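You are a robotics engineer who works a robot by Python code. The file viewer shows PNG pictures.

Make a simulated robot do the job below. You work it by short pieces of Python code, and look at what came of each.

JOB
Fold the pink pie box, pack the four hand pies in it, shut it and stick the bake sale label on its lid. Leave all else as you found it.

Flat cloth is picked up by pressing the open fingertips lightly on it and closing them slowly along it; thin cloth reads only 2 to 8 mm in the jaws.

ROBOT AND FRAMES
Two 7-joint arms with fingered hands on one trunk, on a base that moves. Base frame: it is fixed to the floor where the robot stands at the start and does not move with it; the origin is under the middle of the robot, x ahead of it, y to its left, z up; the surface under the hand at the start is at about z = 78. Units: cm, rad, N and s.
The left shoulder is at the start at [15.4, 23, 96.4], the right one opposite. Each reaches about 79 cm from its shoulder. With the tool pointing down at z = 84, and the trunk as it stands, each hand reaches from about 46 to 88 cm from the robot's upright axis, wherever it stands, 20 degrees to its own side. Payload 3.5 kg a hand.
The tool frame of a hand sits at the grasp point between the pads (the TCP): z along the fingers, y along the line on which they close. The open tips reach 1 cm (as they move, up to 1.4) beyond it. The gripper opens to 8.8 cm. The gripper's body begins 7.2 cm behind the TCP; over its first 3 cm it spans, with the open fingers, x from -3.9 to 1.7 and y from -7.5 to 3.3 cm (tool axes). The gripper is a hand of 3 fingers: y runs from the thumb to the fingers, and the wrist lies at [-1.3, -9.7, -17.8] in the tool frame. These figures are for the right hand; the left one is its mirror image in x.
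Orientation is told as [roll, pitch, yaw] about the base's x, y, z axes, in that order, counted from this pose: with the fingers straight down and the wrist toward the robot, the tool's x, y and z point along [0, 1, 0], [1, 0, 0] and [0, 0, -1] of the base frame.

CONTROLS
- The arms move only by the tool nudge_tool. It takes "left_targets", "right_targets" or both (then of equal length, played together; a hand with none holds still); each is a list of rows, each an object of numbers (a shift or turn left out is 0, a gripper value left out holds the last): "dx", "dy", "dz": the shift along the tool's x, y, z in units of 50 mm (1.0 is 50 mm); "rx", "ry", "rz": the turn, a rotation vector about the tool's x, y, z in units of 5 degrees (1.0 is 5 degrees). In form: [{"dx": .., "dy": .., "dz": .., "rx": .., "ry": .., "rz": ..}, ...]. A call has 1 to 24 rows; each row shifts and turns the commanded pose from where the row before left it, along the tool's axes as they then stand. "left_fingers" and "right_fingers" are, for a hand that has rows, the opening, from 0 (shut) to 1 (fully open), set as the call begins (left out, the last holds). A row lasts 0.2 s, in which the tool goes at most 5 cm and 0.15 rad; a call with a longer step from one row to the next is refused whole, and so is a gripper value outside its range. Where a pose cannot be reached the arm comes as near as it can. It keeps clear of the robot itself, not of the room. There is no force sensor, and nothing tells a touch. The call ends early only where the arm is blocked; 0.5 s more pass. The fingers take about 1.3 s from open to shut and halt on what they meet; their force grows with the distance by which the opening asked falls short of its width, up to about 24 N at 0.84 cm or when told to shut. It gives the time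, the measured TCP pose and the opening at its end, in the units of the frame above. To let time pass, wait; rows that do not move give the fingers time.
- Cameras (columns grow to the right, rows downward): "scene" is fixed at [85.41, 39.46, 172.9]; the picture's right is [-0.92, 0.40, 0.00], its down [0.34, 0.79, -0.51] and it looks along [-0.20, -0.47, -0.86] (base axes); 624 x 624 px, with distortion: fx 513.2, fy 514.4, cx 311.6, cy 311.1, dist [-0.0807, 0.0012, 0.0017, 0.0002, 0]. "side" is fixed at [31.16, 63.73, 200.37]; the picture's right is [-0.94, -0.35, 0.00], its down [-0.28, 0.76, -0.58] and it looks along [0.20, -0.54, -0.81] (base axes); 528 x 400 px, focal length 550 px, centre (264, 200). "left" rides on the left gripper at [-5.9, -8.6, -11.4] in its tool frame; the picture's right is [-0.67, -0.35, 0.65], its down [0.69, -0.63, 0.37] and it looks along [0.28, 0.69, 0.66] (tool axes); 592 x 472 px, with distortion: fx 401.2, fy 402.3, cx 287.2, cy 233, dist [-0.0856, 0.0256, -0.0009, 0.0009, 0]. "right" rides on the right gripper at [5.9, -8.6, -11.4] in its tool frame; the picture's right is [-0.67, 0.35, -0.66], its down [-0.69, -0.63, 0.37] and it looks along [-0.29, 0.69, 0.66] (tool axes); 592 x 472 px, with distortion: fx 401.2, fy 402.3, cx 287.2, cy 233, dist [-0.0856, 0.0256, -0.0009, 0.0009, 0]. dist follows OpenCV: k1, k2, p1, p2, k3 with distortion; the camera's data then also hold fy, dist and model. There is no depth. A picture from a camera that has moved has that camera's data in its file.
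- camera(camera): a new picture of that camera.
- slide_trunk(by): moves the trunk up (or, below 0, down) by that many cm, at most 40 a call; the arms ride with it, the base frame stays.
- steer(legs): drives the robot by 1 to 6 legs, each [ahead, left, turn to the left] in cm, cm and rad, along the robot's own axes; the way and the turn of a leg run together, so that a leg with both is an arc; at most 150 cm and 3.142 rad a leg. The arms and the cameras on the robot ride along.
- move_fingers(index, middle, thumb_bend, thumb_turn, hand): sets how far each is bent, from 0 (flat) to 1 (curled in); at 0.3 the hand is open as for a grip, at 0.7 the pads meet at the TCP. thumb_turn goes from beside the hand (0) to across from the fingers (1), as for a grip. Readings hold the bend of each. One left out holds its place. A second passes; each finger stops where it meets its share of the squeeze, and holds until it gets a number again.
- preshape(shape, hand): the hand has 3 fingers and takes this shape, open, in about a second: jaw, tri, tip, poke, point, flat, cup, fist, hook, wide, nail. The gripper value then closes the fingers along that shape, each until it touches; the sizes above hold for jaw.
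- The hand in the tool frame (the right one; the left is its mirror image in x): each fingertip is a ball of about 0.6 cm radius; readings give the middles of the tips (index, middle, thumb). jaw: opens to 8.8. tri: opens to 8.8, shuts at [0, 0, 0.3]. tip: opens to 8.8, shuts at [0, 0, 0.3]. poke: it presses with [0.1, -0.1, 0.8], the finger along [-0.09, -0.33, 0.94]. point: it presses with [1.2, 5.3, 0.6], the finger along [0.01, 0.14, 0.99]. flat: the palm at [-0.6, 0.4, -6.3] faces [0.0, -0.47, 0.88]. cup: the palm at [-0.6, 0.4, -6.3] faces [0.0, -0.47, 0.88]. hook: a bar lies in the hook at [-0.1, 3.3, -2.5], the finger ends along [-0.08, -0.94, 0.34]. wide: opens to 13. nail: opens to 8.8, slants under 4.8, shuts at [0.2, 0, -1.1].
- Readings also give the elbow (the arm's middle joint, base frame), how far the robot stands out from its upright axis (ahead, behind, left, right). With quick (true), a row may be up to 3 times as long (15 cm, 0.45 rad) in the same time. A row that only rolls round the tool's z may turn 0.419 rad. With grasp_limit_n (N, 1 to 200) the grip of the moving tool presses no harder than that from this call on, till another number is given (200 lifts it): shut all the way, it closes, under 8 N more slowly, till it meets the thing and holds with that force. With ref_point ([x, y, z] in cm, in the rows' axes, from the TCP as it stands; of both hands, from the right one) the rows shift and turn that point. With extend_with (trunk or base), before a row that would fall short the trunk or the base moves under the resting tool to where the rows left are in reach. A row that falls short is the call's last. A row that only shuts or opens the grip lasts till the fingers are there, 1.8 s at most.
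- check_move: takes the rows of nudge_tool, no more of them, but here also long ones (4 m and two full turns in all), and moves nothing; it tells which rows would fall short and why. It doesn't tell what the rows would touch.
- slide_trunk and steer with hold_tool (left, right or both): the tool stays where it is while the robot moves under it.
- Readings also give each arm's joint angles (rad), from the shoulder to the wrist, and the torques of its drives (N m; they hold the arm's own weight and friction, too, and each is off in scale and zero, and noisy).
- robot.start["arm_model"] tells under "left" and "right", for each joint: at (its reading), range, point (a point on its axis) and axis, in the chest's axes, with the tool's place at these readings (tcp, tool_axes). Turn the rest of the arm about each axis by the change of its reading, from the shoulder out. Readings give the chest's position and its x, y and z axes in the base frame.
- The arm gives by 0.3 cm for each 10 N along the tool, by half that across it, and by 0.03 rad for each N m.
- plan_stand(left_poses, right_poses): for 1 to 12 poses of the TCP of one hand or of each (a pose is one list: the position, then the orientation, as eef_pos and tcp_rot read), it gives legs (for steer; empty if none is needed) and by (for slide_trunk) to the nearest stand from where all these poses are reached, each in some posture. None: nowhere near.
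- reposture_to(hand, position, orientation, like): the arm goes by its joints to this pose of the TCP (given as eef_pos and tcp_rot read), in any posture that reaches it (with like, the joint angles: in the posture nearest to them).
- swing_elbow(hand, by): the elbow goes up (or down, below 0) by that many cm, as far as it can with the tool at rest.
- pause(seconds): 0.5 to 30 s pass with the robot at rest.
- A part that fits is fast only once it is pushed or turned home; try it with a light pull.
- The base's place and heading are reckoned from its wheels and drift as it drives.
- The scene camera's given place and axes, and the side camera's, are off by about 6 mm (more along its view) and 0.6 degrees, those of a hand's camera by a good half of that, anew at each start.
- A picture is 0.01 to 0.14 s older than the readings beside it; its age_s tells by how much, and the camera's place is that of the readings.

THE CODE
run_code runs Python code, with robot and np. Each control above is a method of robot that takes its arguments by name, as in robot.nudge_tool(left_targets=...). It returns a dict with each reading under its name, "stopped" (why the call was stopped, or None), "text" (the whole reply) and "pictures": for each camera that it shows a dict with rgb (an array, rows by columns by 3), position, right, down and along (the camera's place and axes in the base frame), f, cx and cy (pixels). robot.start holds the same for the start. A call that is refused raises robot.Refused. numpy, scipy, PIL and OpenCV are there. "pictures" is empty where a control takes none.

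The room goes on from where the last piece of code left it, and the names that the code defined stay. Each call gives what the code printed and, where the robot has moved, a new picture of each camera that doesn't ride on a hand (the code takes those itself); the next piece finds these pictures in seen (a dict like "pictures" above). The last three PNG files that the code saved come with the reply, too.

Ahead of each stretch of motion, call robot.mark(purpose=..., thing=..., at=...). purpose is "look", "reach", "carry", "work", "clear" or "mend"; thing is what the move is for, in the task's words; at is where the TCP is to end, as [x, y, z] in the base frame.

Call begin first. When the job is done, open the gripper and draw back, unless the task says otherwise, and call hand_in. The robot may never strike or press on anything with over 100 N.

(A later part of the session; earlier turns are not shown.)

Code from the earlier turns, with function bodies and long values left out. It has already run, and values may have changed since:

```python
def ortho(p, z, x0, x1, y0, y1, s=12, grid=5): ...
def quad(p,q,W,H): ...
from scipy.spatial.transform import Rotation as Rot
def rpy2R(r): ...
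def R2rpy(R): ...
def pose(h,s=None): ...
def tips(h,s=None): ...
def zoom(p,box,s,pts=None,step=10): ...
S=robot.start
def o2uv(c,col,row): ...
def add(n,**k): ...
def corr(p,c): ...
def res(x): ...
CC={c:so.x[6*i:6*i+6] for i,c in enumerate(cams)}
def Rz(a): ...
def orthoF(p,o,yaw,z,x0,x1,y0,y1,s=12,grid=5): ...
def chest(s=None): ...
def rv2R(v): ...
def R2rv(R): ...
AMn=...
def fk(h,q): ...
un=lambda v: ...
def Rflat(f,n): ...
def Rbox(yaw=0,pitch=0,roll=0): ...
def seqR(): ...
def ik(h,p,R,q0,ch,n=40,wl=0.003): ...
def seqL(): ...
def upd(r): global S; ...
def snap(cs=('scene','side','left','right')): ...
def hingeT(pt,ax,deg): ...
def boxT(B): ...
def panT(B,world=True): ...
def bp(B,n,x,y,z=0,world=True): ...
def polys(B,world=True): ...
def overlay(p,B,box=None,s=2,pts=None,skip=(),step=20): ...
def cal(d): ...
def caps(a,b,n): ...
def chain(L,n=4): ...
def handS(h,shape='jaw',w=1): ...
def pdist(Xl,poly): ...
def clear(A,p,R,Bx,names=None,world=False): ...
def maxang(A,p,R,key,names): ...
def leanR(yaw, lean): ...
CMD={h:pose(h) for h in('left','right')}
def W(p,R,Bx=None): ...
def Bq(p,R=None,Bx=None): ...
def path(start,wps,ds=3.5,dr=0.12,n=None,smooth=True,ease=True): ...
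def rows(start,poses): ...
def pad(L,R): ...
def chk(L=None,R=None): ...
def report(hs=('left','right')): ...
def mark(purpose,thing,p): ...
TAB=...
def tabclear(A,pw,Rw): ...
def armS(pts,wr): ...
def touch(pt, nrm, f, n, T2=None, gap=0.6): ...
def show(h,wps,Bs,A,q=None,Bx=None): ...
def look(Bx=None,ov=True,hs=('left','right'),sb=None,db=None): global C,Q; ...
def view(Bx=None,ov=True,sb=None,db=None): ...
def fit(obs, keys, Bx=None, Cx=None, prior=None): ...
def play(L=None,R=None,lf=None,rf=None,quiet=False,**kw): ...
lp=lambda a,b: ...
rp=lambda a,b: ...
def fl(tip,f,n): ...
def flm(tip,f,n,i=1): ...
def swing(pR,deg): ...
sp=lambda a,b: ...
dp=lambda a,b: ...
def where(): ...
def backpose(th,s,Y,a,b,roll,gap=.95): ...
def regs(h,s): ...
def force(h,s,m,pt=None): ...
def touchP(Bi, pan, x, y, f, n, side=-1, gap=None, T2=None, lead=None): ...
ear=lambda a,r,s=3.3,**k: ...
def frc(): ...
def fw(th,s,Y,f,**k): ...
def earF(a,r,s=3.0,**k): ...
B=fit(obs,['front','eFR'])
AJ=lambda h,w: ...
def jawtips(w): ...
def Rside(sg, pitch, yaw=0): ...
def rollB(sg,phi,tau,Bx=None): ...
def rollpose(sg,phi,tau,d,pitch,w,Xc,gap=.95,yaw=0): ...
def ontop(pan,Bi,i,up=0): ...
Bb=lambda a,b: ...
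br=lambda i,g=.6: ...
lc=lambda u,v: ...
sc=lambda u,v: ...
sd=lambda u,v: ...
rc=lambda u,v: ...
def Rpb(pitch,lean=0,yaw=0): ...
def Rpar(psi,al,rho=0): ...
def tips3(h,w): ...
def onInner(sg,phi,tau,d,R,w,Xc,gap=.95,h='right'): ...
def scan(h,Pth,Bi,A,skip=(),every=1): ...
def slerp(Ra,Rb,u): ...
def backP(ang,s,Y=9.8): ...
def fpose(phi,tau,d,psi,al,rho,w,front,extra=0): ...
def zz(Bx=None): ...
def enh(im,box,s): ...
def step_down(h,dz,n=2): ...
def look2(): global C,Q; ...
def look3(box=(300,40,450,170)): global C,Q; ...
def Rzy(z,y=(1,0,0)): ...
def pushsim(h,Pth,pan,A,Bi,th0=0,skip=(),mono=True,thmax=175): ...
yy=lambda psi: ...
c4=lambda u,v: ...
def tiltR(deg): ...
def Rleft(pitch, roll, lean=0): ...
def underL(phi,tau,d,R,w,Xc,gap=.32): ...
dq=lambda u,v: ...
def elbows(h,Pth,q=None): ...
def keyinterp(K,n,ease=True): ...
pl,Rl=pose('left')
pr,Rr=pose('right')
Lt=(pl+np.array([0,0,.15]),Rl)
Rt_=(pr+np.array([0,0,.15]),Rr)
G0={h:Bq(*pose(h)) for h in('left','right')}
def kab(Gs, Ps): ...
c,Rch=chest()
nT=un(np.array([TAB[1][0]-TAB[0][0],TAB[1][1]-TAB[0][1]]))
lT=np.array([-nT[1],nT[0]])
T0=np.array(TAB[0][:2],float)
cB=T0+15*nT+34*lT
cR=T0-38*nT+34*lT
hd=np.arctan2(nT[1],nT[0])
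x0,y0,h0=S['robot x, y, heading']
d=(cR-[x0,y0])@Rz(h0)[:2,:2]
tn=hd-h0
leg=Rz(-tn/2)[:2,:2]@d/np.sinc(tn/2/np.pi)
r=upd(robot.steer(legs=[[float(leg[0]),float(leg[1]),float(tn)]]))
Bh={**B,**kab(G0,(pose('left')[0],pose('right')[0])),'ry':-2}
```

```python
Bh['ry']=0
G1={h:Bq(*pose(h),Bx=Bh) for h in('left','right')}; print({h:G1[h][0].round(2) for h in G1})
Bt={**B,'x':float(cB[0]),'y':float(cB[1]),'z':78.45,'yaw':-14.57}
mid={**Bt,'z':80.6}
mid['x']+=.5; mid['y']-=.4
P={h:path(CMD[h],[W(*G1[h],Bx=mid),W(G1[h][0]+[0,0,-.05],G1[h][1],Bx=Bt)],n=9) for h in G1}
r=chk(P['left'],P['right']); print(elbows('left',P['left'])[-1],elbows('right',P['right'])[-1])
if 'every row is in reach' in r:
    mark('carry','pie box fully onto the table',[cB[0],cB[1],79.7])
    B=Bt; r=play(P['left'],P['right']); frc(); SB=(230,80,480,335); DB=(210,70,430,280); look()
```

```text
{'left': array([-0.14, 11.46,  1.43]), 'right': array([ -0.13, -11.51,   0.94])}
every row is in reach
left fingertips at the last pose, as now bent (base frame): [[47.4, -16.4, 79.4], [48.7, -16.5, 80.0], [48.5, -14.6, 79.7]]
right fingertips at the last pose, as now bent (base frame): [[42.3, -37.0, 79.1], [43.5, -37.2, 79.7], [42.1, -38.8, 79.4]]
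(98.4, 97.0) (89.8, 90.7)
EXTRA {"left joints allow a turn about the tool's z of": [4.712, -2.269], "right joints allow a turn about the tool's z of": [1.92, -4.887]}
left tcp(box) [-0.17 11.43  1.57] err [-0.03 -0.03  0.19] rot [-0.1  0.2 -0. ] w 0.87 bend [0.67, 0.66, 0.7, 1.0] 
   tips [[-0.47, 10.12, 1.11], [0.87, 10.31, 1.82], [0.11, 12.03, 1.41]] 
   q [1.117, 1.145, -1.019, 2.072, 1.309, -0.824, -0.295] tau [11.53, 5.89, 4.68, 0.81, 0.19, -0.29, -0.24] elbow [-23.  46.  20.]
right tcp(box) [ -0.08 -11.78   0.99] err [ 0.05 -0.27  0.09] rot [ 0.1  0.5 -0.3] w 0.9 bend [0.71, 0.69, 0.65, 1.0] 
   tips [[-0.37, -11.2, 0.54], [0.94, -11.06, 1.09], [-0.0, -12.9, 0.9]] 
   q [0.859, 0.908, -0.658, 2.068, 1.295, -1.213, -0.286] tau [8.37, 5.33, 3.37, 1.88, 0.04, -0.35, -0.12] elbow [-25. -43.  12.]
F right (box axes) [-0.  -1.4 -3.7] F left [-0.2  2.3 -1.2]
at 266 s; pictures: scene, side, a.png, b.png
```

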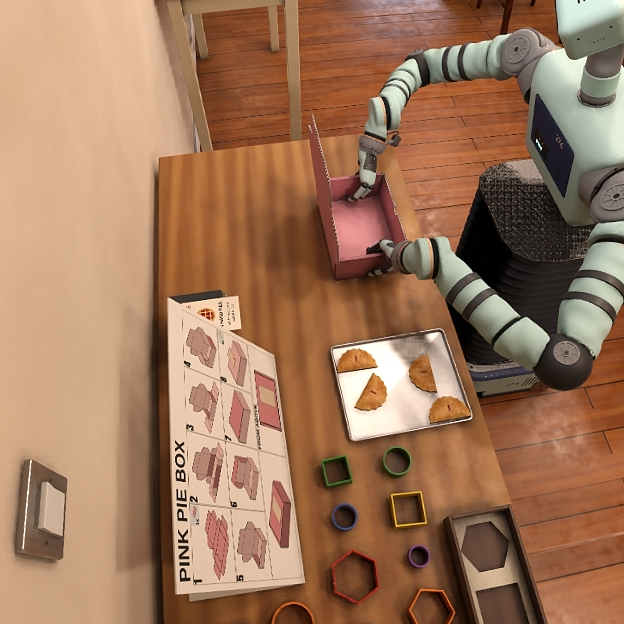

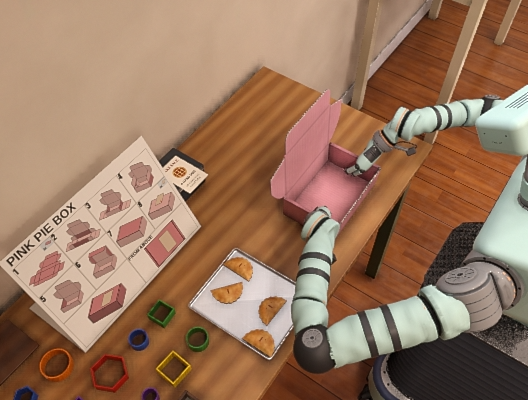

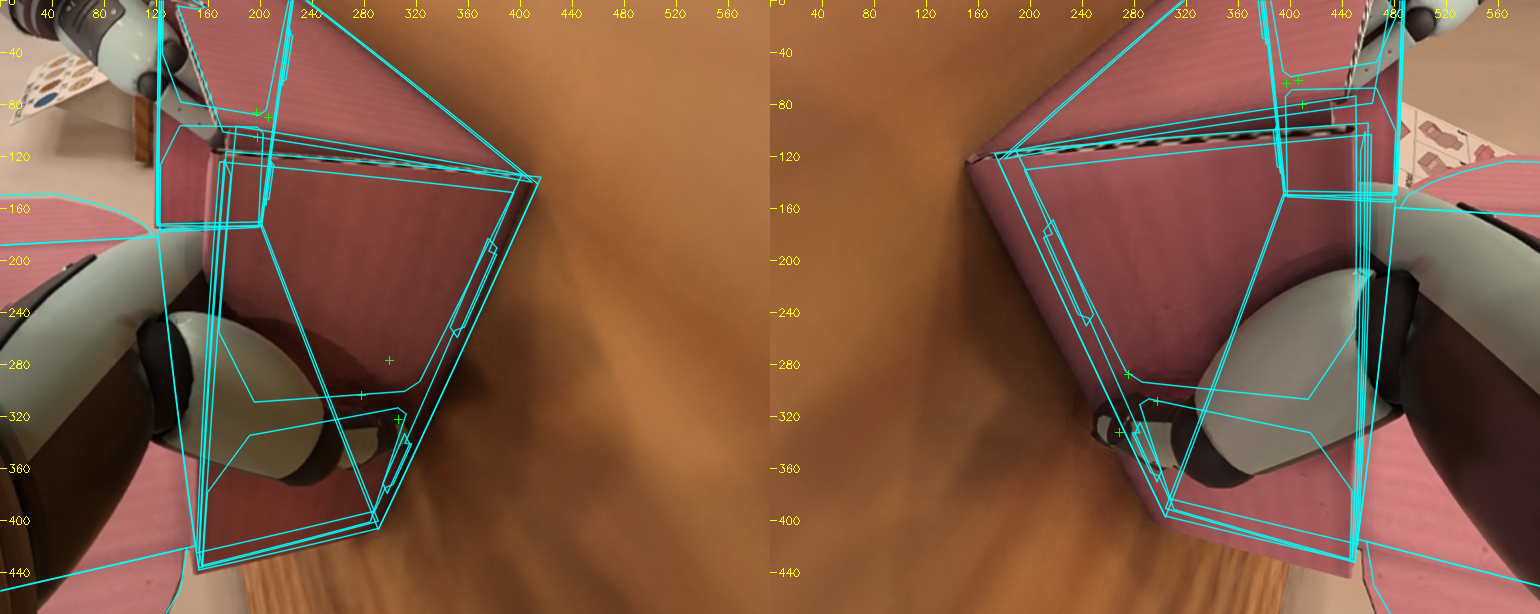

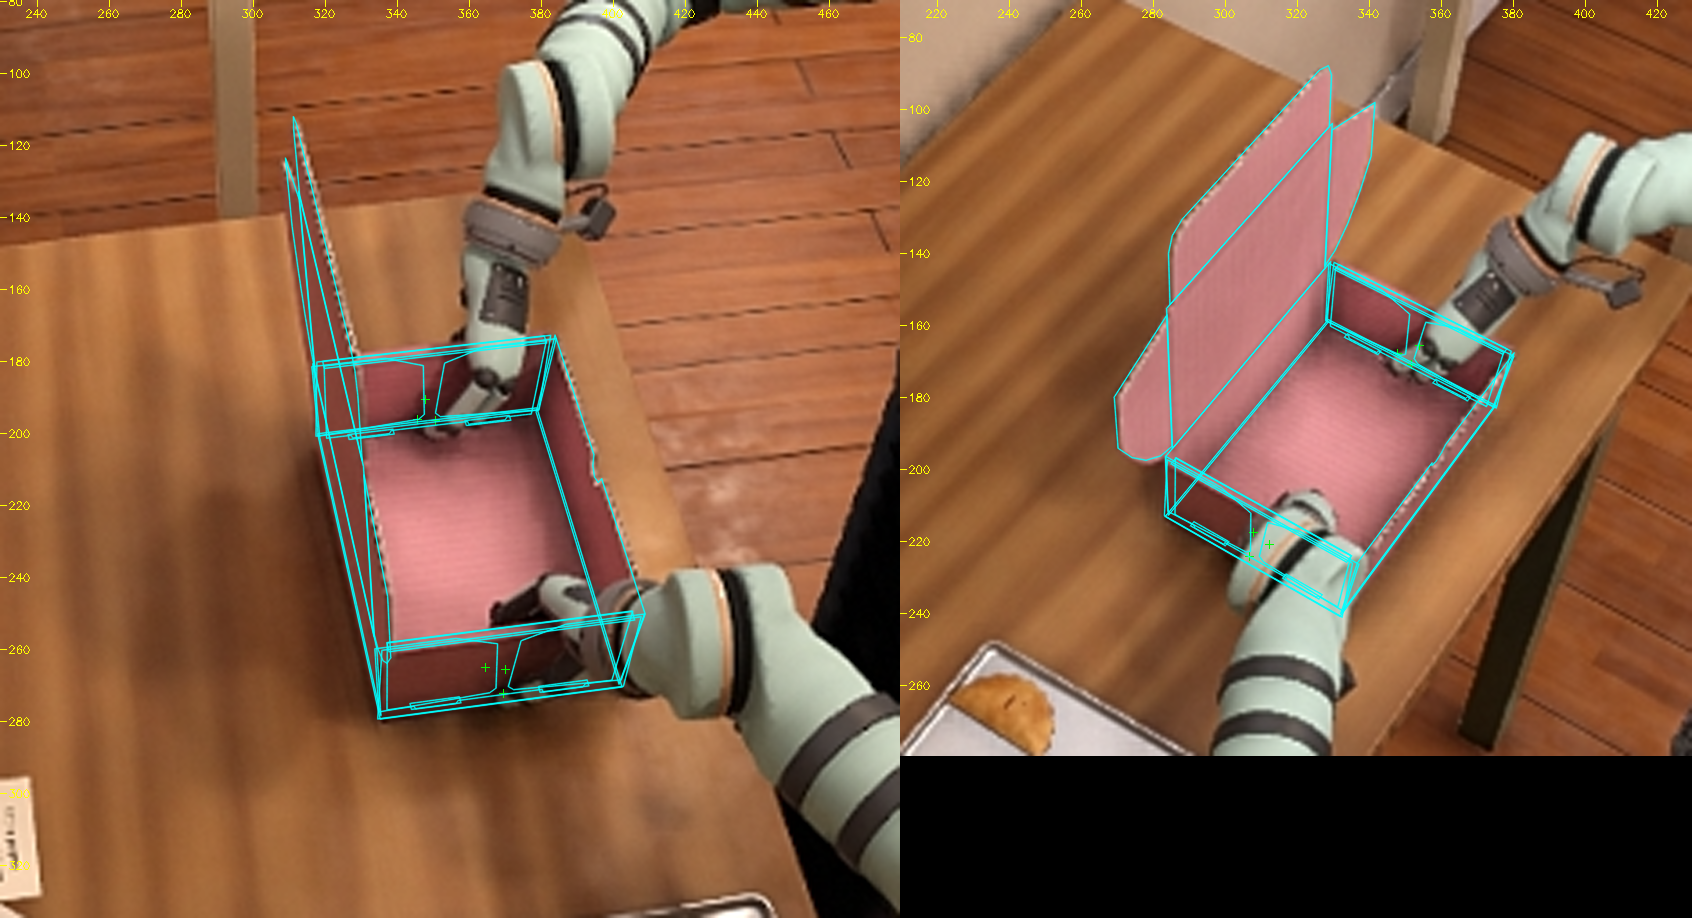

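```python
B['x']+=-.2*lT[0]; B['y']+=-.2*lT[1]; B['lid']=0.5
def Rflap(sg,yaw=0,pitch=20):
    # hand points inward (-sg*Y), pitched down; y toward the back; yaw>0: comes from behind
    a=np.radians(pitch); g=np.radians(yaw)
    z=np.array([-np.sin(g)*np.cos(a),-sg*np.cos(g)*np.cos(a),-np.sin(a)]); y=np.array([np.cos(g),-sg*np.sin(g),0])
    return np.c_[np.cross(y,z),y,z]
def thumbFlap(sg,th,lam,s,r,R,w,gap=.9,Bx=None):
    n='flL' if sg>0 else 'flR'; Bi={**(Bx or B),n:th}; Bi['lid']=Bi['lid']+lam
    c=(panT(Bi,False)[n]@[14.7+r,sg*(10.65+s),-gap,1])[:3]
    return (c-R@tips3('left' if sg>0 else 'right',w)[2],R),Bi
def flapPlan(sg,w=.8):
    ths=[0,7,18,32,47,62,77,92,106,118]; lam=np.interp(ths,[0,7,20,35,60,90,118],[0,5,9,9,4,0,-3]); o=[]
    for th,l in zip(ths,lam):
        R=Rflap(sg,np.interp(th,[0,118],[6,-6]),20); o.append(thumbFlap(sg,th,l,5.4-.6*np.radians(th)*.9,7.3,R,w))
    return o
FP=flapPlan(1); A=AJ('left',.8)
show('left',[f[0] for f in FP],[f[1] for f in FP],A)
p0,R0=Bq(*pose('left'))
s0=FP[0][0]
wp=[(p0-R0[:,2]*8.6,R0),(np.array([-2.,19,13.5]),slerp(R0,s0[1],.45)),(np.array([9.,22,15.5]),slerp(R0,s0[1],.85)),(s0[0]+[1.6,2.6,.4],s0[1]),(s0[0]+[.6,0,0],s0[1])]
La=path(CMD['left'],[W(*x) for x in wp],ds=4,dr=.135)
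scan('left',La,B,A); r=chk(La); print(elbows('left',La))
r=chk(La[-1:]+[W(*f[0]) for f in FP])
```

```text
[13.5 15.8 14.3] [('flL', (0.1, 35)), ('lid', (4.82, 35)), ('oL', (7.86, 35))] tab (12.95, 23) ik 0.0 [ 1.   1.  -0.6  1.4  2.3 -0.8  0.6]
[12.2 15.8 14.3] [('flL', (0.11, 35)), ('lid', (4.75, 35)), ('oL', (7.76, 35))] tab (13.01, 23) ik 0.0 [ 1.   1.  -0.5  1.4  2.2 -0.8  0.7]
[10.8 15.8 14.2] [('flL', (0.12, 35)), ('lid', (4.65, 35)), ('oL', (7.59, 35))] tab (12.91, 23) ik 0.0 [ 0.9  1.  -0.5  1.5  2.1 -0.7  0.7]
[ 9.5 15.4 14.1] [('flL', (0.13, 35)), ('lid', (4.51, 35)), ('oL', (7.25, 35))] tab (12.79, 23) ik 0.0 [ 0.9  1.  -0.5  1.6  2.1 -0.7  0.8]
[ 8.8 14.7 14.2] [('flL', (0.14, 35)), ('lid', (4.36, 35)), ('oL', (6.96, 35))] tab (12.84, 23) ik 0.0 [ 0.9  1.1 -0.5  1.7  1.9 -0.6  0.9]
[ 8.3 13.8 14.3] [('flL', (0.15, 35)), ('lid', (4.22, 35)), ('oL', (6.81, 35))] tab (13.0, 23) ik 0.0 [ 0.9  1.1 -0.6  1.7  1.8 -0.5  1. ]
[ 8.1 12.8 14.5] [('flL', (0.15, 35)), ('lid', (3.54, 11)), ('oL', (6.75, 35))] tab (13.14, 23) ik 0.0 [ 0.9  1.1 -0.6  1.8  1.7 -0.5  1.2]
[ 8.2 11.7 14.6] [('flL', (0.16, 35)), ('lid', (2.99, 11)), ('tuck', (6.59, 6))] tab (13.29, 23) ik 0.0 [ 0.9  1.  -0.6  1.8  1.5 -0.5  1.3]
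[ 8.5 10.7 14.7] [('flL', (0.16, 35)), ('lid', (2.94, 11)), ('tuck', (6.0, 5))] tab (13.39, 23) ik 0.0 [ 0.9  1.  -0.6  1.8  1.4 -0.6  1.5]
[ 8.9 10.  14.8] [('flL', (0.15, 35)), ('lid', (3.09, 6)), ('tuck', (5.61, 3))] tab (13.44, 23) ik 0.0 [ 0.9  1.  -0.5  1.8  1.3 -0.6  1.5]
0 [-1.7 11.5  3.9] [('oL', (1.71, 26)), ('sL', (1.71, 26))] tab 3.08 ik 0.0 [ 1.1  1.2 -1.   2.2  1.3 -0.9 -0.2]
1 [-4.  11.4  7.6] [('front', (2.3, 6)), ('oL', (3.05, 34))] tab 6.82 ik 0.0 [ 1.2  1.2 -1.   2.3  1.4 -0.9 -0.1]
2 [-4.6 11.9  9.4] [('front', (3.12, 10)), ('sL', (3.21, 11))] tab 8.71 ik 0.0 [ 1.2  1.3 -0.9  2.3  1.5 -0.9 -0.1]
3 [-4.7 12.8 10.4] [('sL', (3.46, 11)), ('iL', (3.46, 11))] tab 9.47 ik 0.0 [ 1.2  1.3 -0.9  2.3  1.6 -0.9 -0.1]
4 [-4.5 14.  11.2] [('sL', (3.94, 11)), ('iL', (3.94, 11))] tab 9.99 ik 0.0 [ 1.2  1.4 -0.8  2.2  1.7 -0.8 -0.1]
5 [-4.3 15.3 11.8] [('sL', (4.68, 11)), ('iL', (4.68, 11))] tab 10.38 ik 0.0 [ 1.1  1.4 -0.8  2.2  1.9 -0.8 -0.2]
6 [-3.9 16.6 12.3] [('oL', (5.52, 11)), ('sL', (5.52, 11))] tab 10.7 ik 0.0 [ 1.1  1.5 -0.8  2.1  2.  -0.8 -0.2]
7 [-3.4 17.7 12.8] [('oL', (6.43, 11)), ('sL', (6.43, 11))] tab 10.98 ik 0.0 [ 1.   1.5 -0.7  2.1  2.1 -0.8 -0.2]
8 [-2.7 18.6 13.2] [('oL', (7.33, 11)), ('sL', (7.33, 11))] tab 11.27 ik 0.0 [ 1.   1.5 -0.7  2.   2.2 -0.8 -0.2]
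9 [-1.9 19.  13.6] [('flL', (6.42, 15)), ('oL', (8.06, 23))] tab 11.62 ik 0.0 [ 0.9  1.4 -0.6  2.   2.3 -0.8 -0.2]
10 [-0.7 19.4 14. ] [('flL', (4.93, 17)), ('lid', (7.98, 23))] tab 12.04 ik 0.0 [ 0.9  1.4 -0.5  1.9  2.3 -0.9 -0.1]
11 [ 0.8 19.8 14.4] [('flL', (3.31, 19)), ('lid', (7.51, 23))] tab 12.51 ik 0.0 [ 0.9  1.3 -0.5  1.8  2.4 -0.9 -0. ]
12 [ 2.5 20.3 14.8] [('flL', (2.02, 22)), ('lid', (7.1, 11))] tab 13.0 ik 0.0 [ 0.9  1.3 -0.4  1.7  2.4 -1.   0.1]
13 [ 4.4 20.8 15.1] [('flL', (1.21, 11)), ('lid', (7.27, 11))] tab 13.48 ik 0.0 [ 0.9  1.2 -0.4  1.7  2.4 -1.   0.2]
14 [ 6.4 21.3 15.4] [('flL', (1.92, 11)), ('lid', (8.1, 11))] tab 13.91 ik 0.0 [ 0.9  1.1 -0.3  1.6  2.3 -1.1  0.3]
15 [ 8.4 21.8 15.5] [('flL', (3.89, 11)), ('lid', (9.41, 11))] tab 14.26 ik 0.0 [ 0.9  1.  -0.3  1.5  2.3 -1.1  0.4]
16 [10.7 21.8 15.4] [('flL', (5.24, 35)), ('lid', (10.74, 11))] tab 14.44 ik 0.0 [ 0.9  1.  -0.3  1.4  2.3 -1.2  0.5]
17 [13.8 20.2 15. ] [('flL', (3.15, 35)), ('lid', (9.4, 35))] tab 13.93 ik 0.0 [ 1.   0.9 -0.3  1.2  2.2 -1.1  0.6]
18 [15.  17.6 14.5] [('flL', (1.76, 35)), ('lid', (6.9, 35))] tab 13.22 ik 0.0 [ 1.   0.8 -0.3  1.2  2.1 -1.1  0.7]
19 [14.1 15.8 14.3] [('flL', (0.7, 35)), ('lid', (4.93, 35))] tab 12.95 ik 0.0 [ 1.   0.8 -0.3  1.3  2.1 -1.   0.7]
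every row is in reach
left fingertips at the last pose, as now bent (base frame): [[63.9, -15.5, 93.1], [63.9, -15.1, 91.7], [62.3, -14.7, 92.4]]
[(99.9, 98.9), (102.2, 101.9), (103.4, 103.4), (104.2, 104.2), (104.9, 104.9), (105.3, 105.3), (105.4, 105.4), (105.2, 105.2), (104.5, 104.6), (103.5, 103.7), (102.1, 102.6), (100.5, 101.2), (98.8, 99.8), (97.2, 98.4), (95.8, 97.1), (94.5, 95.8), (93.5, 94.7), (92.8, 93.6), (91.9, 92.6), (91.0, 91.9)]
every row is in reach
left fingertips at the last pose, as now bent (base frame): [[57.5, -19.6, 93.6], [57.5, -19.2, 92.2], [55.8, -19.1, 92.9]]
at 266 s; pictures: scene, side
```

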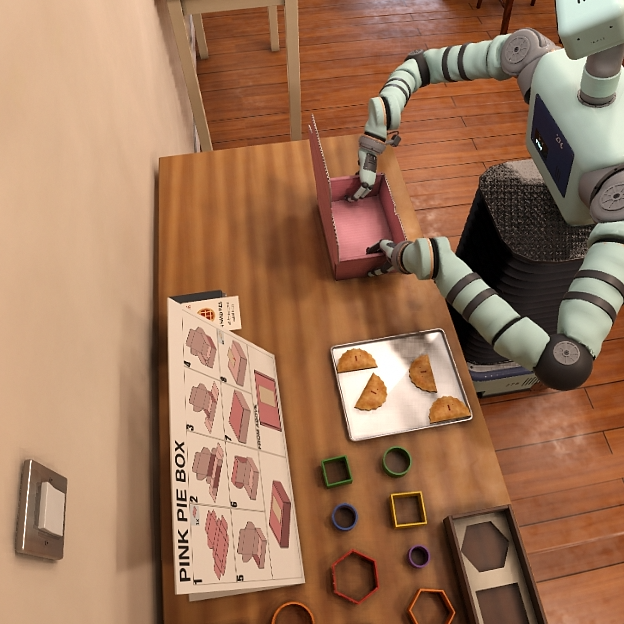

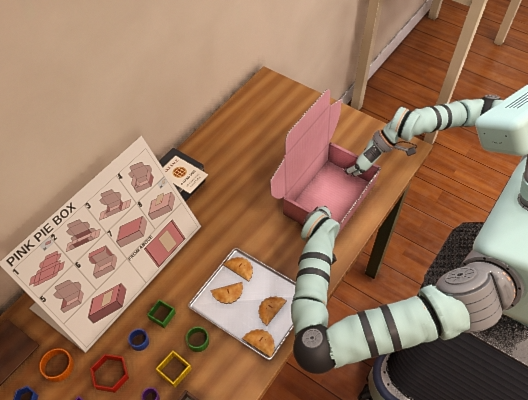

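```python
wp=[(p0-R0[:,2]*8.4,R0),(np.array([-1.5,19.8,13.3]),slerp(R0,s0[1],.5)),(np.array([9.,22,15]),slerp(R0,s0[1],.88)),(s0[0]+[1.6,2.6,.3],s0[1]),(s0[0]+[.7,0,0],s0[1])]
La=path(CMD['left'],[W(*x) for x in wp],ds=4,dr=.135)
pr,Rr=pose('right'); Rp=[(pr+[0,0,-.35],Rr),(pr+[0,0,-.7],Rr)]
mark('reach','left flap of the lid',La[-1][0])
r=play([CMD['left']]+La,Rp,lf=.8)
frc(); look()
```

```text
Traceback (most recent call last):
  File "code142", line 5, in <module>
    r=play([CMD['left']]+La,Rp,lf=.8)
  File "code28", line 12, in play
    r=upd(robot.nudge_tool(**k))
          ~~~~~~~~~~~~~~~~^^^^^
Refused: row 1 steps farther than a row can; nothing moved
at 266 s; pictures: scene, side
```

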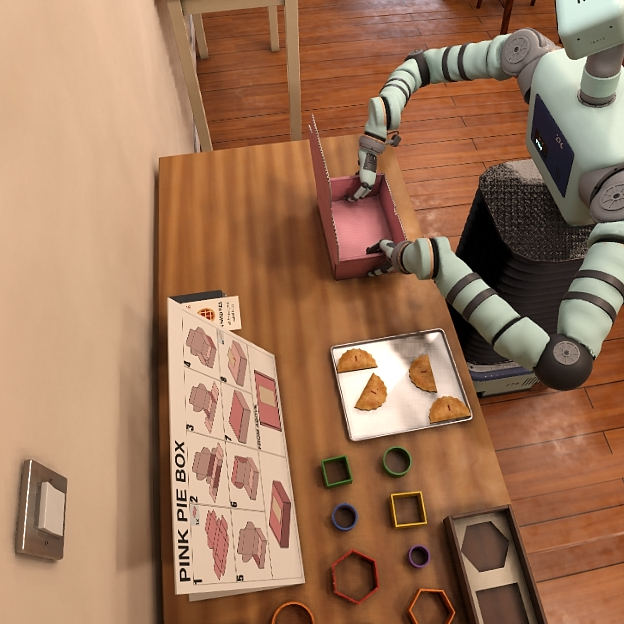

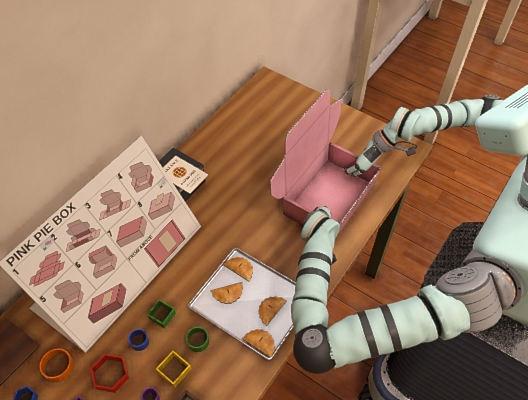

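```python
path0=path
def path(start,wps,ds=3.8,dr=0.13,n=None,smooth=True,ease=True):
    D=[start]+path0(start,wps,ds,dr,n=200,smooth=smooth,ease=False)
    c=np.r_[0,np.cumsum([max(np.linalg.norm(b[0]-a[0])/ds,np.linalg.norm(R2rv(a[1].T@b[1]))/dr,1e-6) for a,b in zip(D[:-1],D[1:])])]
    n=n or max(1,int(np.ceil(c[-1]+(1 if ease and c[-1]>2 else 0))))
    w=np.ones(n)
    if ease and n>3: w[0]=.6; w[-1]=.45
    o=[]
    for t in np.cumsum(w)/w.sum()*c[-1]:
        i=min(np.searchsorted(c,t,'right')-1,len(c)-2); u=min(1,(t-c[i])/(c[i+1]-c[i]))
        o.append((D[i][0]*(1-u)+D[i+1][0]*u,slerp(D[i][1],D[i+1][1],u)))
    return o
La=path(CMD['left'],[W(*x) for x in wp],ds=4,dr=.135); print(len(La))
print(min(min(v[0] for v in clear(A,*Bq(*x),B).values()) for x in La[2:-1]))
mark('reach','left flap of the lid',La[-1][0])
r=play([CMD['left']]+La,Rp,lf=.8)
frc(); look()
```

```text
20
1.68
Traceback (most recent call last):
  File "code143", line 16, in <module>
    r=play([CMD['left']]+La,Rp,lf=.8)
  File "code28", line 12, in play
    r=upd(robot.nudge_tool(**k))
          ~~~~~~~~~~~~~~~~^^^^^
Refused: row 1 steps farther than a row can; nothing moved
at 266 s; pictures: scene, side
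```

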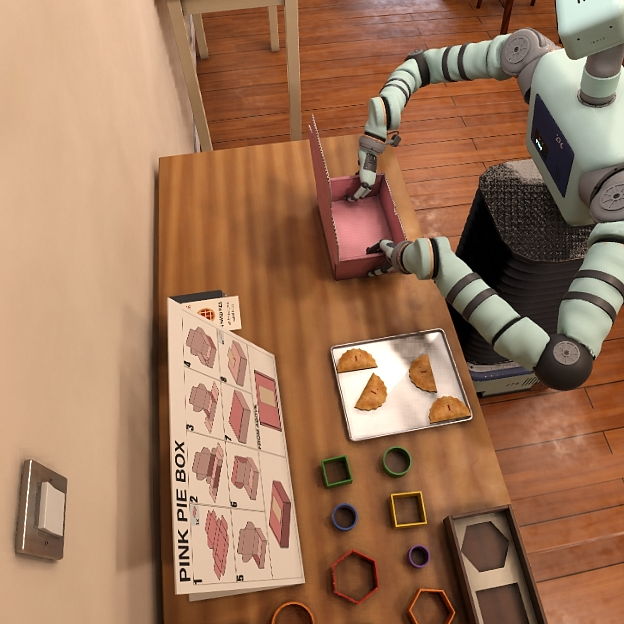

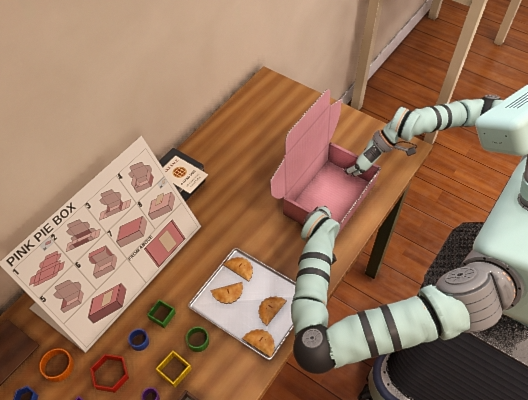

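```python
print(rows(CMD['left'],[CMD['left']]+La)[:2]); print(rows(CMD['right'],Rp))
print(CMD['right'],Rp[0],pose('right'))
```

```text
[{'dx': 0.0, 'dy': 0.0, 'dz': 0.0, 'rx': 0.0, 'ry': 0.0, 'rz': 0.0}, {'dx': -0.008788639401756242, 'dy': 0.023205489339974412, 'dz': -0.47562144789483013, 'rx': -0.0025500813116097224, 'ry': -0.01020025165550282, 'rz': -0.0007076112367967158}]
[{'dx': 0.016748385068205265, 'dy': -0.0511974369736836, 'dz': 0.05241211932418079, 'rx': -4.750383241321568, 'ry': 4.906046916078981, 'rz': 17.612778654585895}, {'dx': -0.028030596561505243, 'dy': -0.036313647111789735, 'dz': 0.052873478132677974, 'rx': 0.0, 'ry': 0.0, 'rz': 0.0}]
(array([ 42.34783307, -37.62454604,  79.345     ]), array([[-0.81600649,  0.30524374,  0.49087642],
       [ 0.23692137,  0.95121113, -0.1976503 ],
       [-0.52725864, -0.04498481, -0.84851323]])) (array([ 42.33, -37.9 ,  79.09]), array([[ 0.01886046,  0.81946938,  0.57281255],
       [ 0.91613013, -0.24362137,  0.31836176],
       [ 0.40043709,  0.51876639, -0.7553354 ]])) (array([ 42.33, -37.9 ,  79.44]), array([[ 0.01886046,  0.81946938,  0.57281255],
       [ 0.91613013, -0.24362137,  0.31836176],
       [ 0.40043709,  0.51876639, -0.7553354 ]]))
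at 266 s; pictures: none, as the robot has not moved
```

```python
import types
used=set()
def names(co):
    s=set(co.co_names)
    for k in co.co_consts:
        if isinstance(k,types.CodeType): s|=names(k)
    return s
for k,v in list(globals().items()):
    if isinstance(v,types.FunctionType) and v.__code__.co_filename.startswith('code'):
        for n_ in names(v.__code__):
            if n_ in globals() and not isinstance(globals()[n_],(types.FunctionType,types.ModuleType)): used.add((n_))
print(sorted(used))
Rl0=R0.copy(); R0=np.array([[0,1,0],[1,0,0],[0,0,-1.]]).T
report()
```

```text
['AMn', 'B', 'BODY', 'C', 'CC', 'CMD', 'DB', 'FLAT', 'FT', 'KN', 'LOG', 'NT', 'OB', 'P', 'PAN', 'PchipInterpolator', 'Q', 'R0', 'R_hold', 'Rot', 'S', 'SB', 'SN', 'T', 'TAB', 'ZT', 'cams', 'fE', 'fF', 'fH', 'flat', 'mR', 'nE', 'piv', 'robot', 's', 'tf']
left tcp(box) [-0.17 11.63  1.57] err [-0.03 -0.03  0.19] rot [-0.1  0.2 -0. ] w 0.87 bend [0.67, 0.66, 0.7, 1.0] 
   tips [[-0.47, 10.32, 1.11], [0.87, 10.51, 1.82], [0.11, 12.23, 1.41]] 
   q [1.117, 1.145, -1.019, 2.072, 1.309, -0.824, -0.295] tau [11.53, 5.89, 4.68, 0.81, 0.19, -0.29, -0.24] elbow [-23.  46.  20.]
right tcp(box) [ -0.08 -11.58   0.99] err [ 0.05 -0.27  0.09] rot [ 0.1  0.5 -0.3] w 0.9 bend [0.71, 0.69, 0.65, 1.0] 
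   tips [[-0.37, -11.0, 0.54], [0.94, -10.86, 1.09], [-0.0, -12.7, 0.9]] 
   q [0.859, 0.908, -0.658, 2.068, 1.295, -1.213, -0.286] tau [8.37, 5.33, 3.37, 1.88, 0.04, -0.35, -0.12] elbow [-25. -43.  12.]
at 266 s; pictures: none, as the robot has not moved
```

```python
_REF=R0.copy()
def rpy2R(r): return Rot.from_euler('xyz',r).as_matrix()@_REF
def go(L=None,R=None,purpose=None,thing=None,lf=None,rf=None,**kw):
    import io,contextlib
    with contextlib.redirect_stdout(io.StringIO()) as f_: r=chk(L,R)
    if 'every row is in reach' not in r: print('NOT RUN:',f_.getvalue()); return None
    if purpose: mark(purpose,thing,(L or R)[-1][0] if kw.pop('mh','left')=='left' else R[-1][0])
    return play(L,R,lf=lf,rf=rf,**kw)
pr,Rr=pose('right'); Rp=[(pr+[0,0,-.35],Rr),(pr+[0,0,-.7],Rr)]
r=go([CMD['left']]+La,Rp,'reach','left flap of the lid',lf=.8)
frc(); look()
```

```text
EXTRA {"left joints allow a turn about the tool's z of": [1.047, -1.745], "right joints allow a turn about the tool's z of": [1.745, -4.887]}
left tcp(box) [14.01 16.2  14.2 ] err [-0.19  0.39 -0.07] rot [-0.2 -0.3  0.1] w 7.22 bend [0.37, 0.38, 0.37, 0.99] 
   tips [[18.18, 15.21, 14.62], [18.05, 15.81, 13.23], [9.82, 16.44, 14.0]] 
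   q [1.079, 0.986, -0.639, 1.332, 2.382, -0.78, 0.52] tau [18.61, 8.44, 7.9, 1.24, 0.36, 0.26, -0.02] elbow [-21.  43.  17.]
right tcp(box) [ -0.2  -11.57   0.94] err [-0.13  0.01  0.65] rot [0.2 0.2 0.1] w 0.79 bend [0.71, 0.69, 0.66, 1.0] 
   tips [[-0.41, -10.9, 0.57], [0.82, -10.85, 1.04], [-0.07, -12.57, 0.88]] 
   q [0.855, 0.911, -0.656, 2.061, 1.3, -1.204, -0.295] tau [2.0, 7.44, -0.77, -0.94, 0.11, -1.78, -0.08] elbow [-25. -43.  12.]
F right (box axes) [  0.4  -4.1 -15.3] F left [-2.2  3.5  2.1]
at 270 s; pictures: scene, side, a.png, b.png
```

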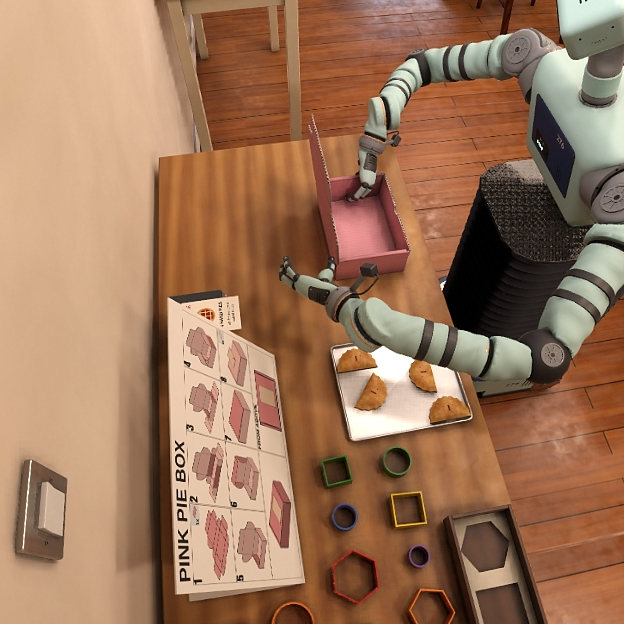

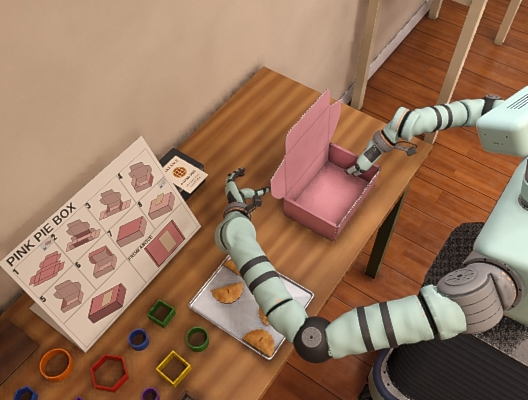

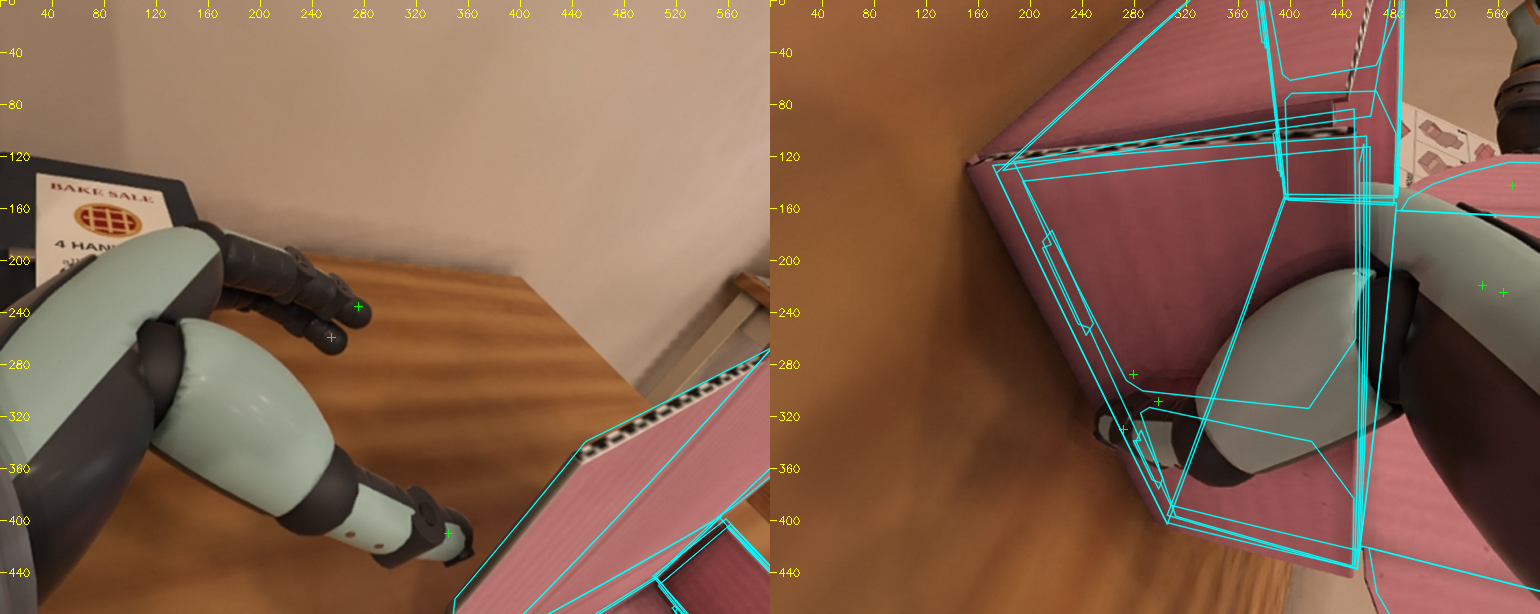

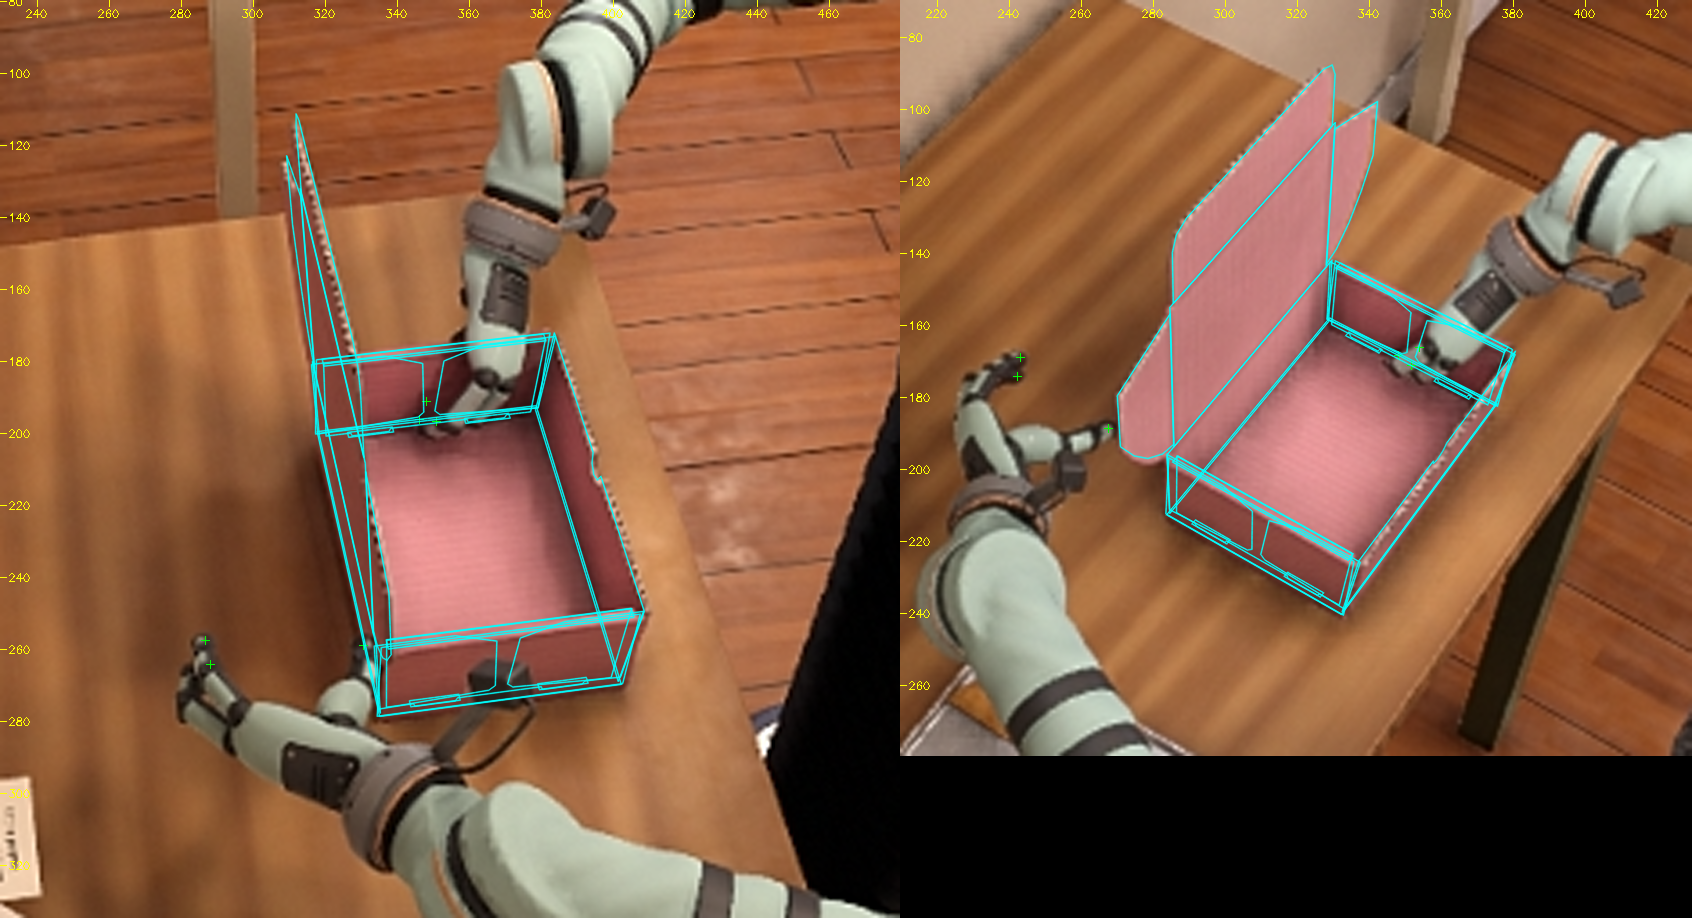

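```python
off=np.array([0,-.35,.2])
Lf=[W(f[0][0]+off*(1 if i<4 else .6),f[0][1]) for i,f in enumerate(FP)]
Rp=[(CMD['right'][0]+[0,0,-.15],CMD['right'][1])]
r=go(Lf,Rp,'work','left flap of the lid')
frc(); look(FP[-1][1])
```

```text
EXTRA {"left joints allow a turn about the tool's z of": [0.175, -1.92], "right joints allow a turn about the tool's z of": [1.745, -4.887]}
left tcp(box) [ 8.79  9.85 14.92] err [-0.11  0.1   0.04] rot [-0.4  0.2 -0.2] w 7.09 bend [0.37, 0.38, 0.38, 0.98] 
   tips [[13.07, 9.73, 15.3], [12.81, 10.29, 13.92], [4.43, 9.11, 15.0]] 
   q [1.754, 1.269, -1.772, 1.861, 2.164, 0.264, 0.754] tau [16.94, 3.0, 7.46, 0.04, 0.04, 0.02, -0.11] elbow [-21.  45.  33.]
right tcp(box) [ -0.26 -11.36   0.96] err [-0.18  0.22  0.82] rot [0.8 0.3 0.5] w 0.83 bend [0.71, 0.69, 0.66, 1.0] 
   tips [[-0.47, -10.69, 0.6], [0.76, -10.63, 1.07], [-0.12, -12.36, 0.89]] 
   q [0.843, 0.901, -0.639, 2.059, 1.311, -1.208, -0.314] tau [1.26, 6.56, -1.26, -2.28, -0.21, -1.81, -0.11] elbow [-25. -43.  12.]
F right (box axes) [  4.5  -1.3 -19.9] F left [-0.1 -3.3 -0.3]
at 273 s; pictures: scene, side, a.png, b.png
```

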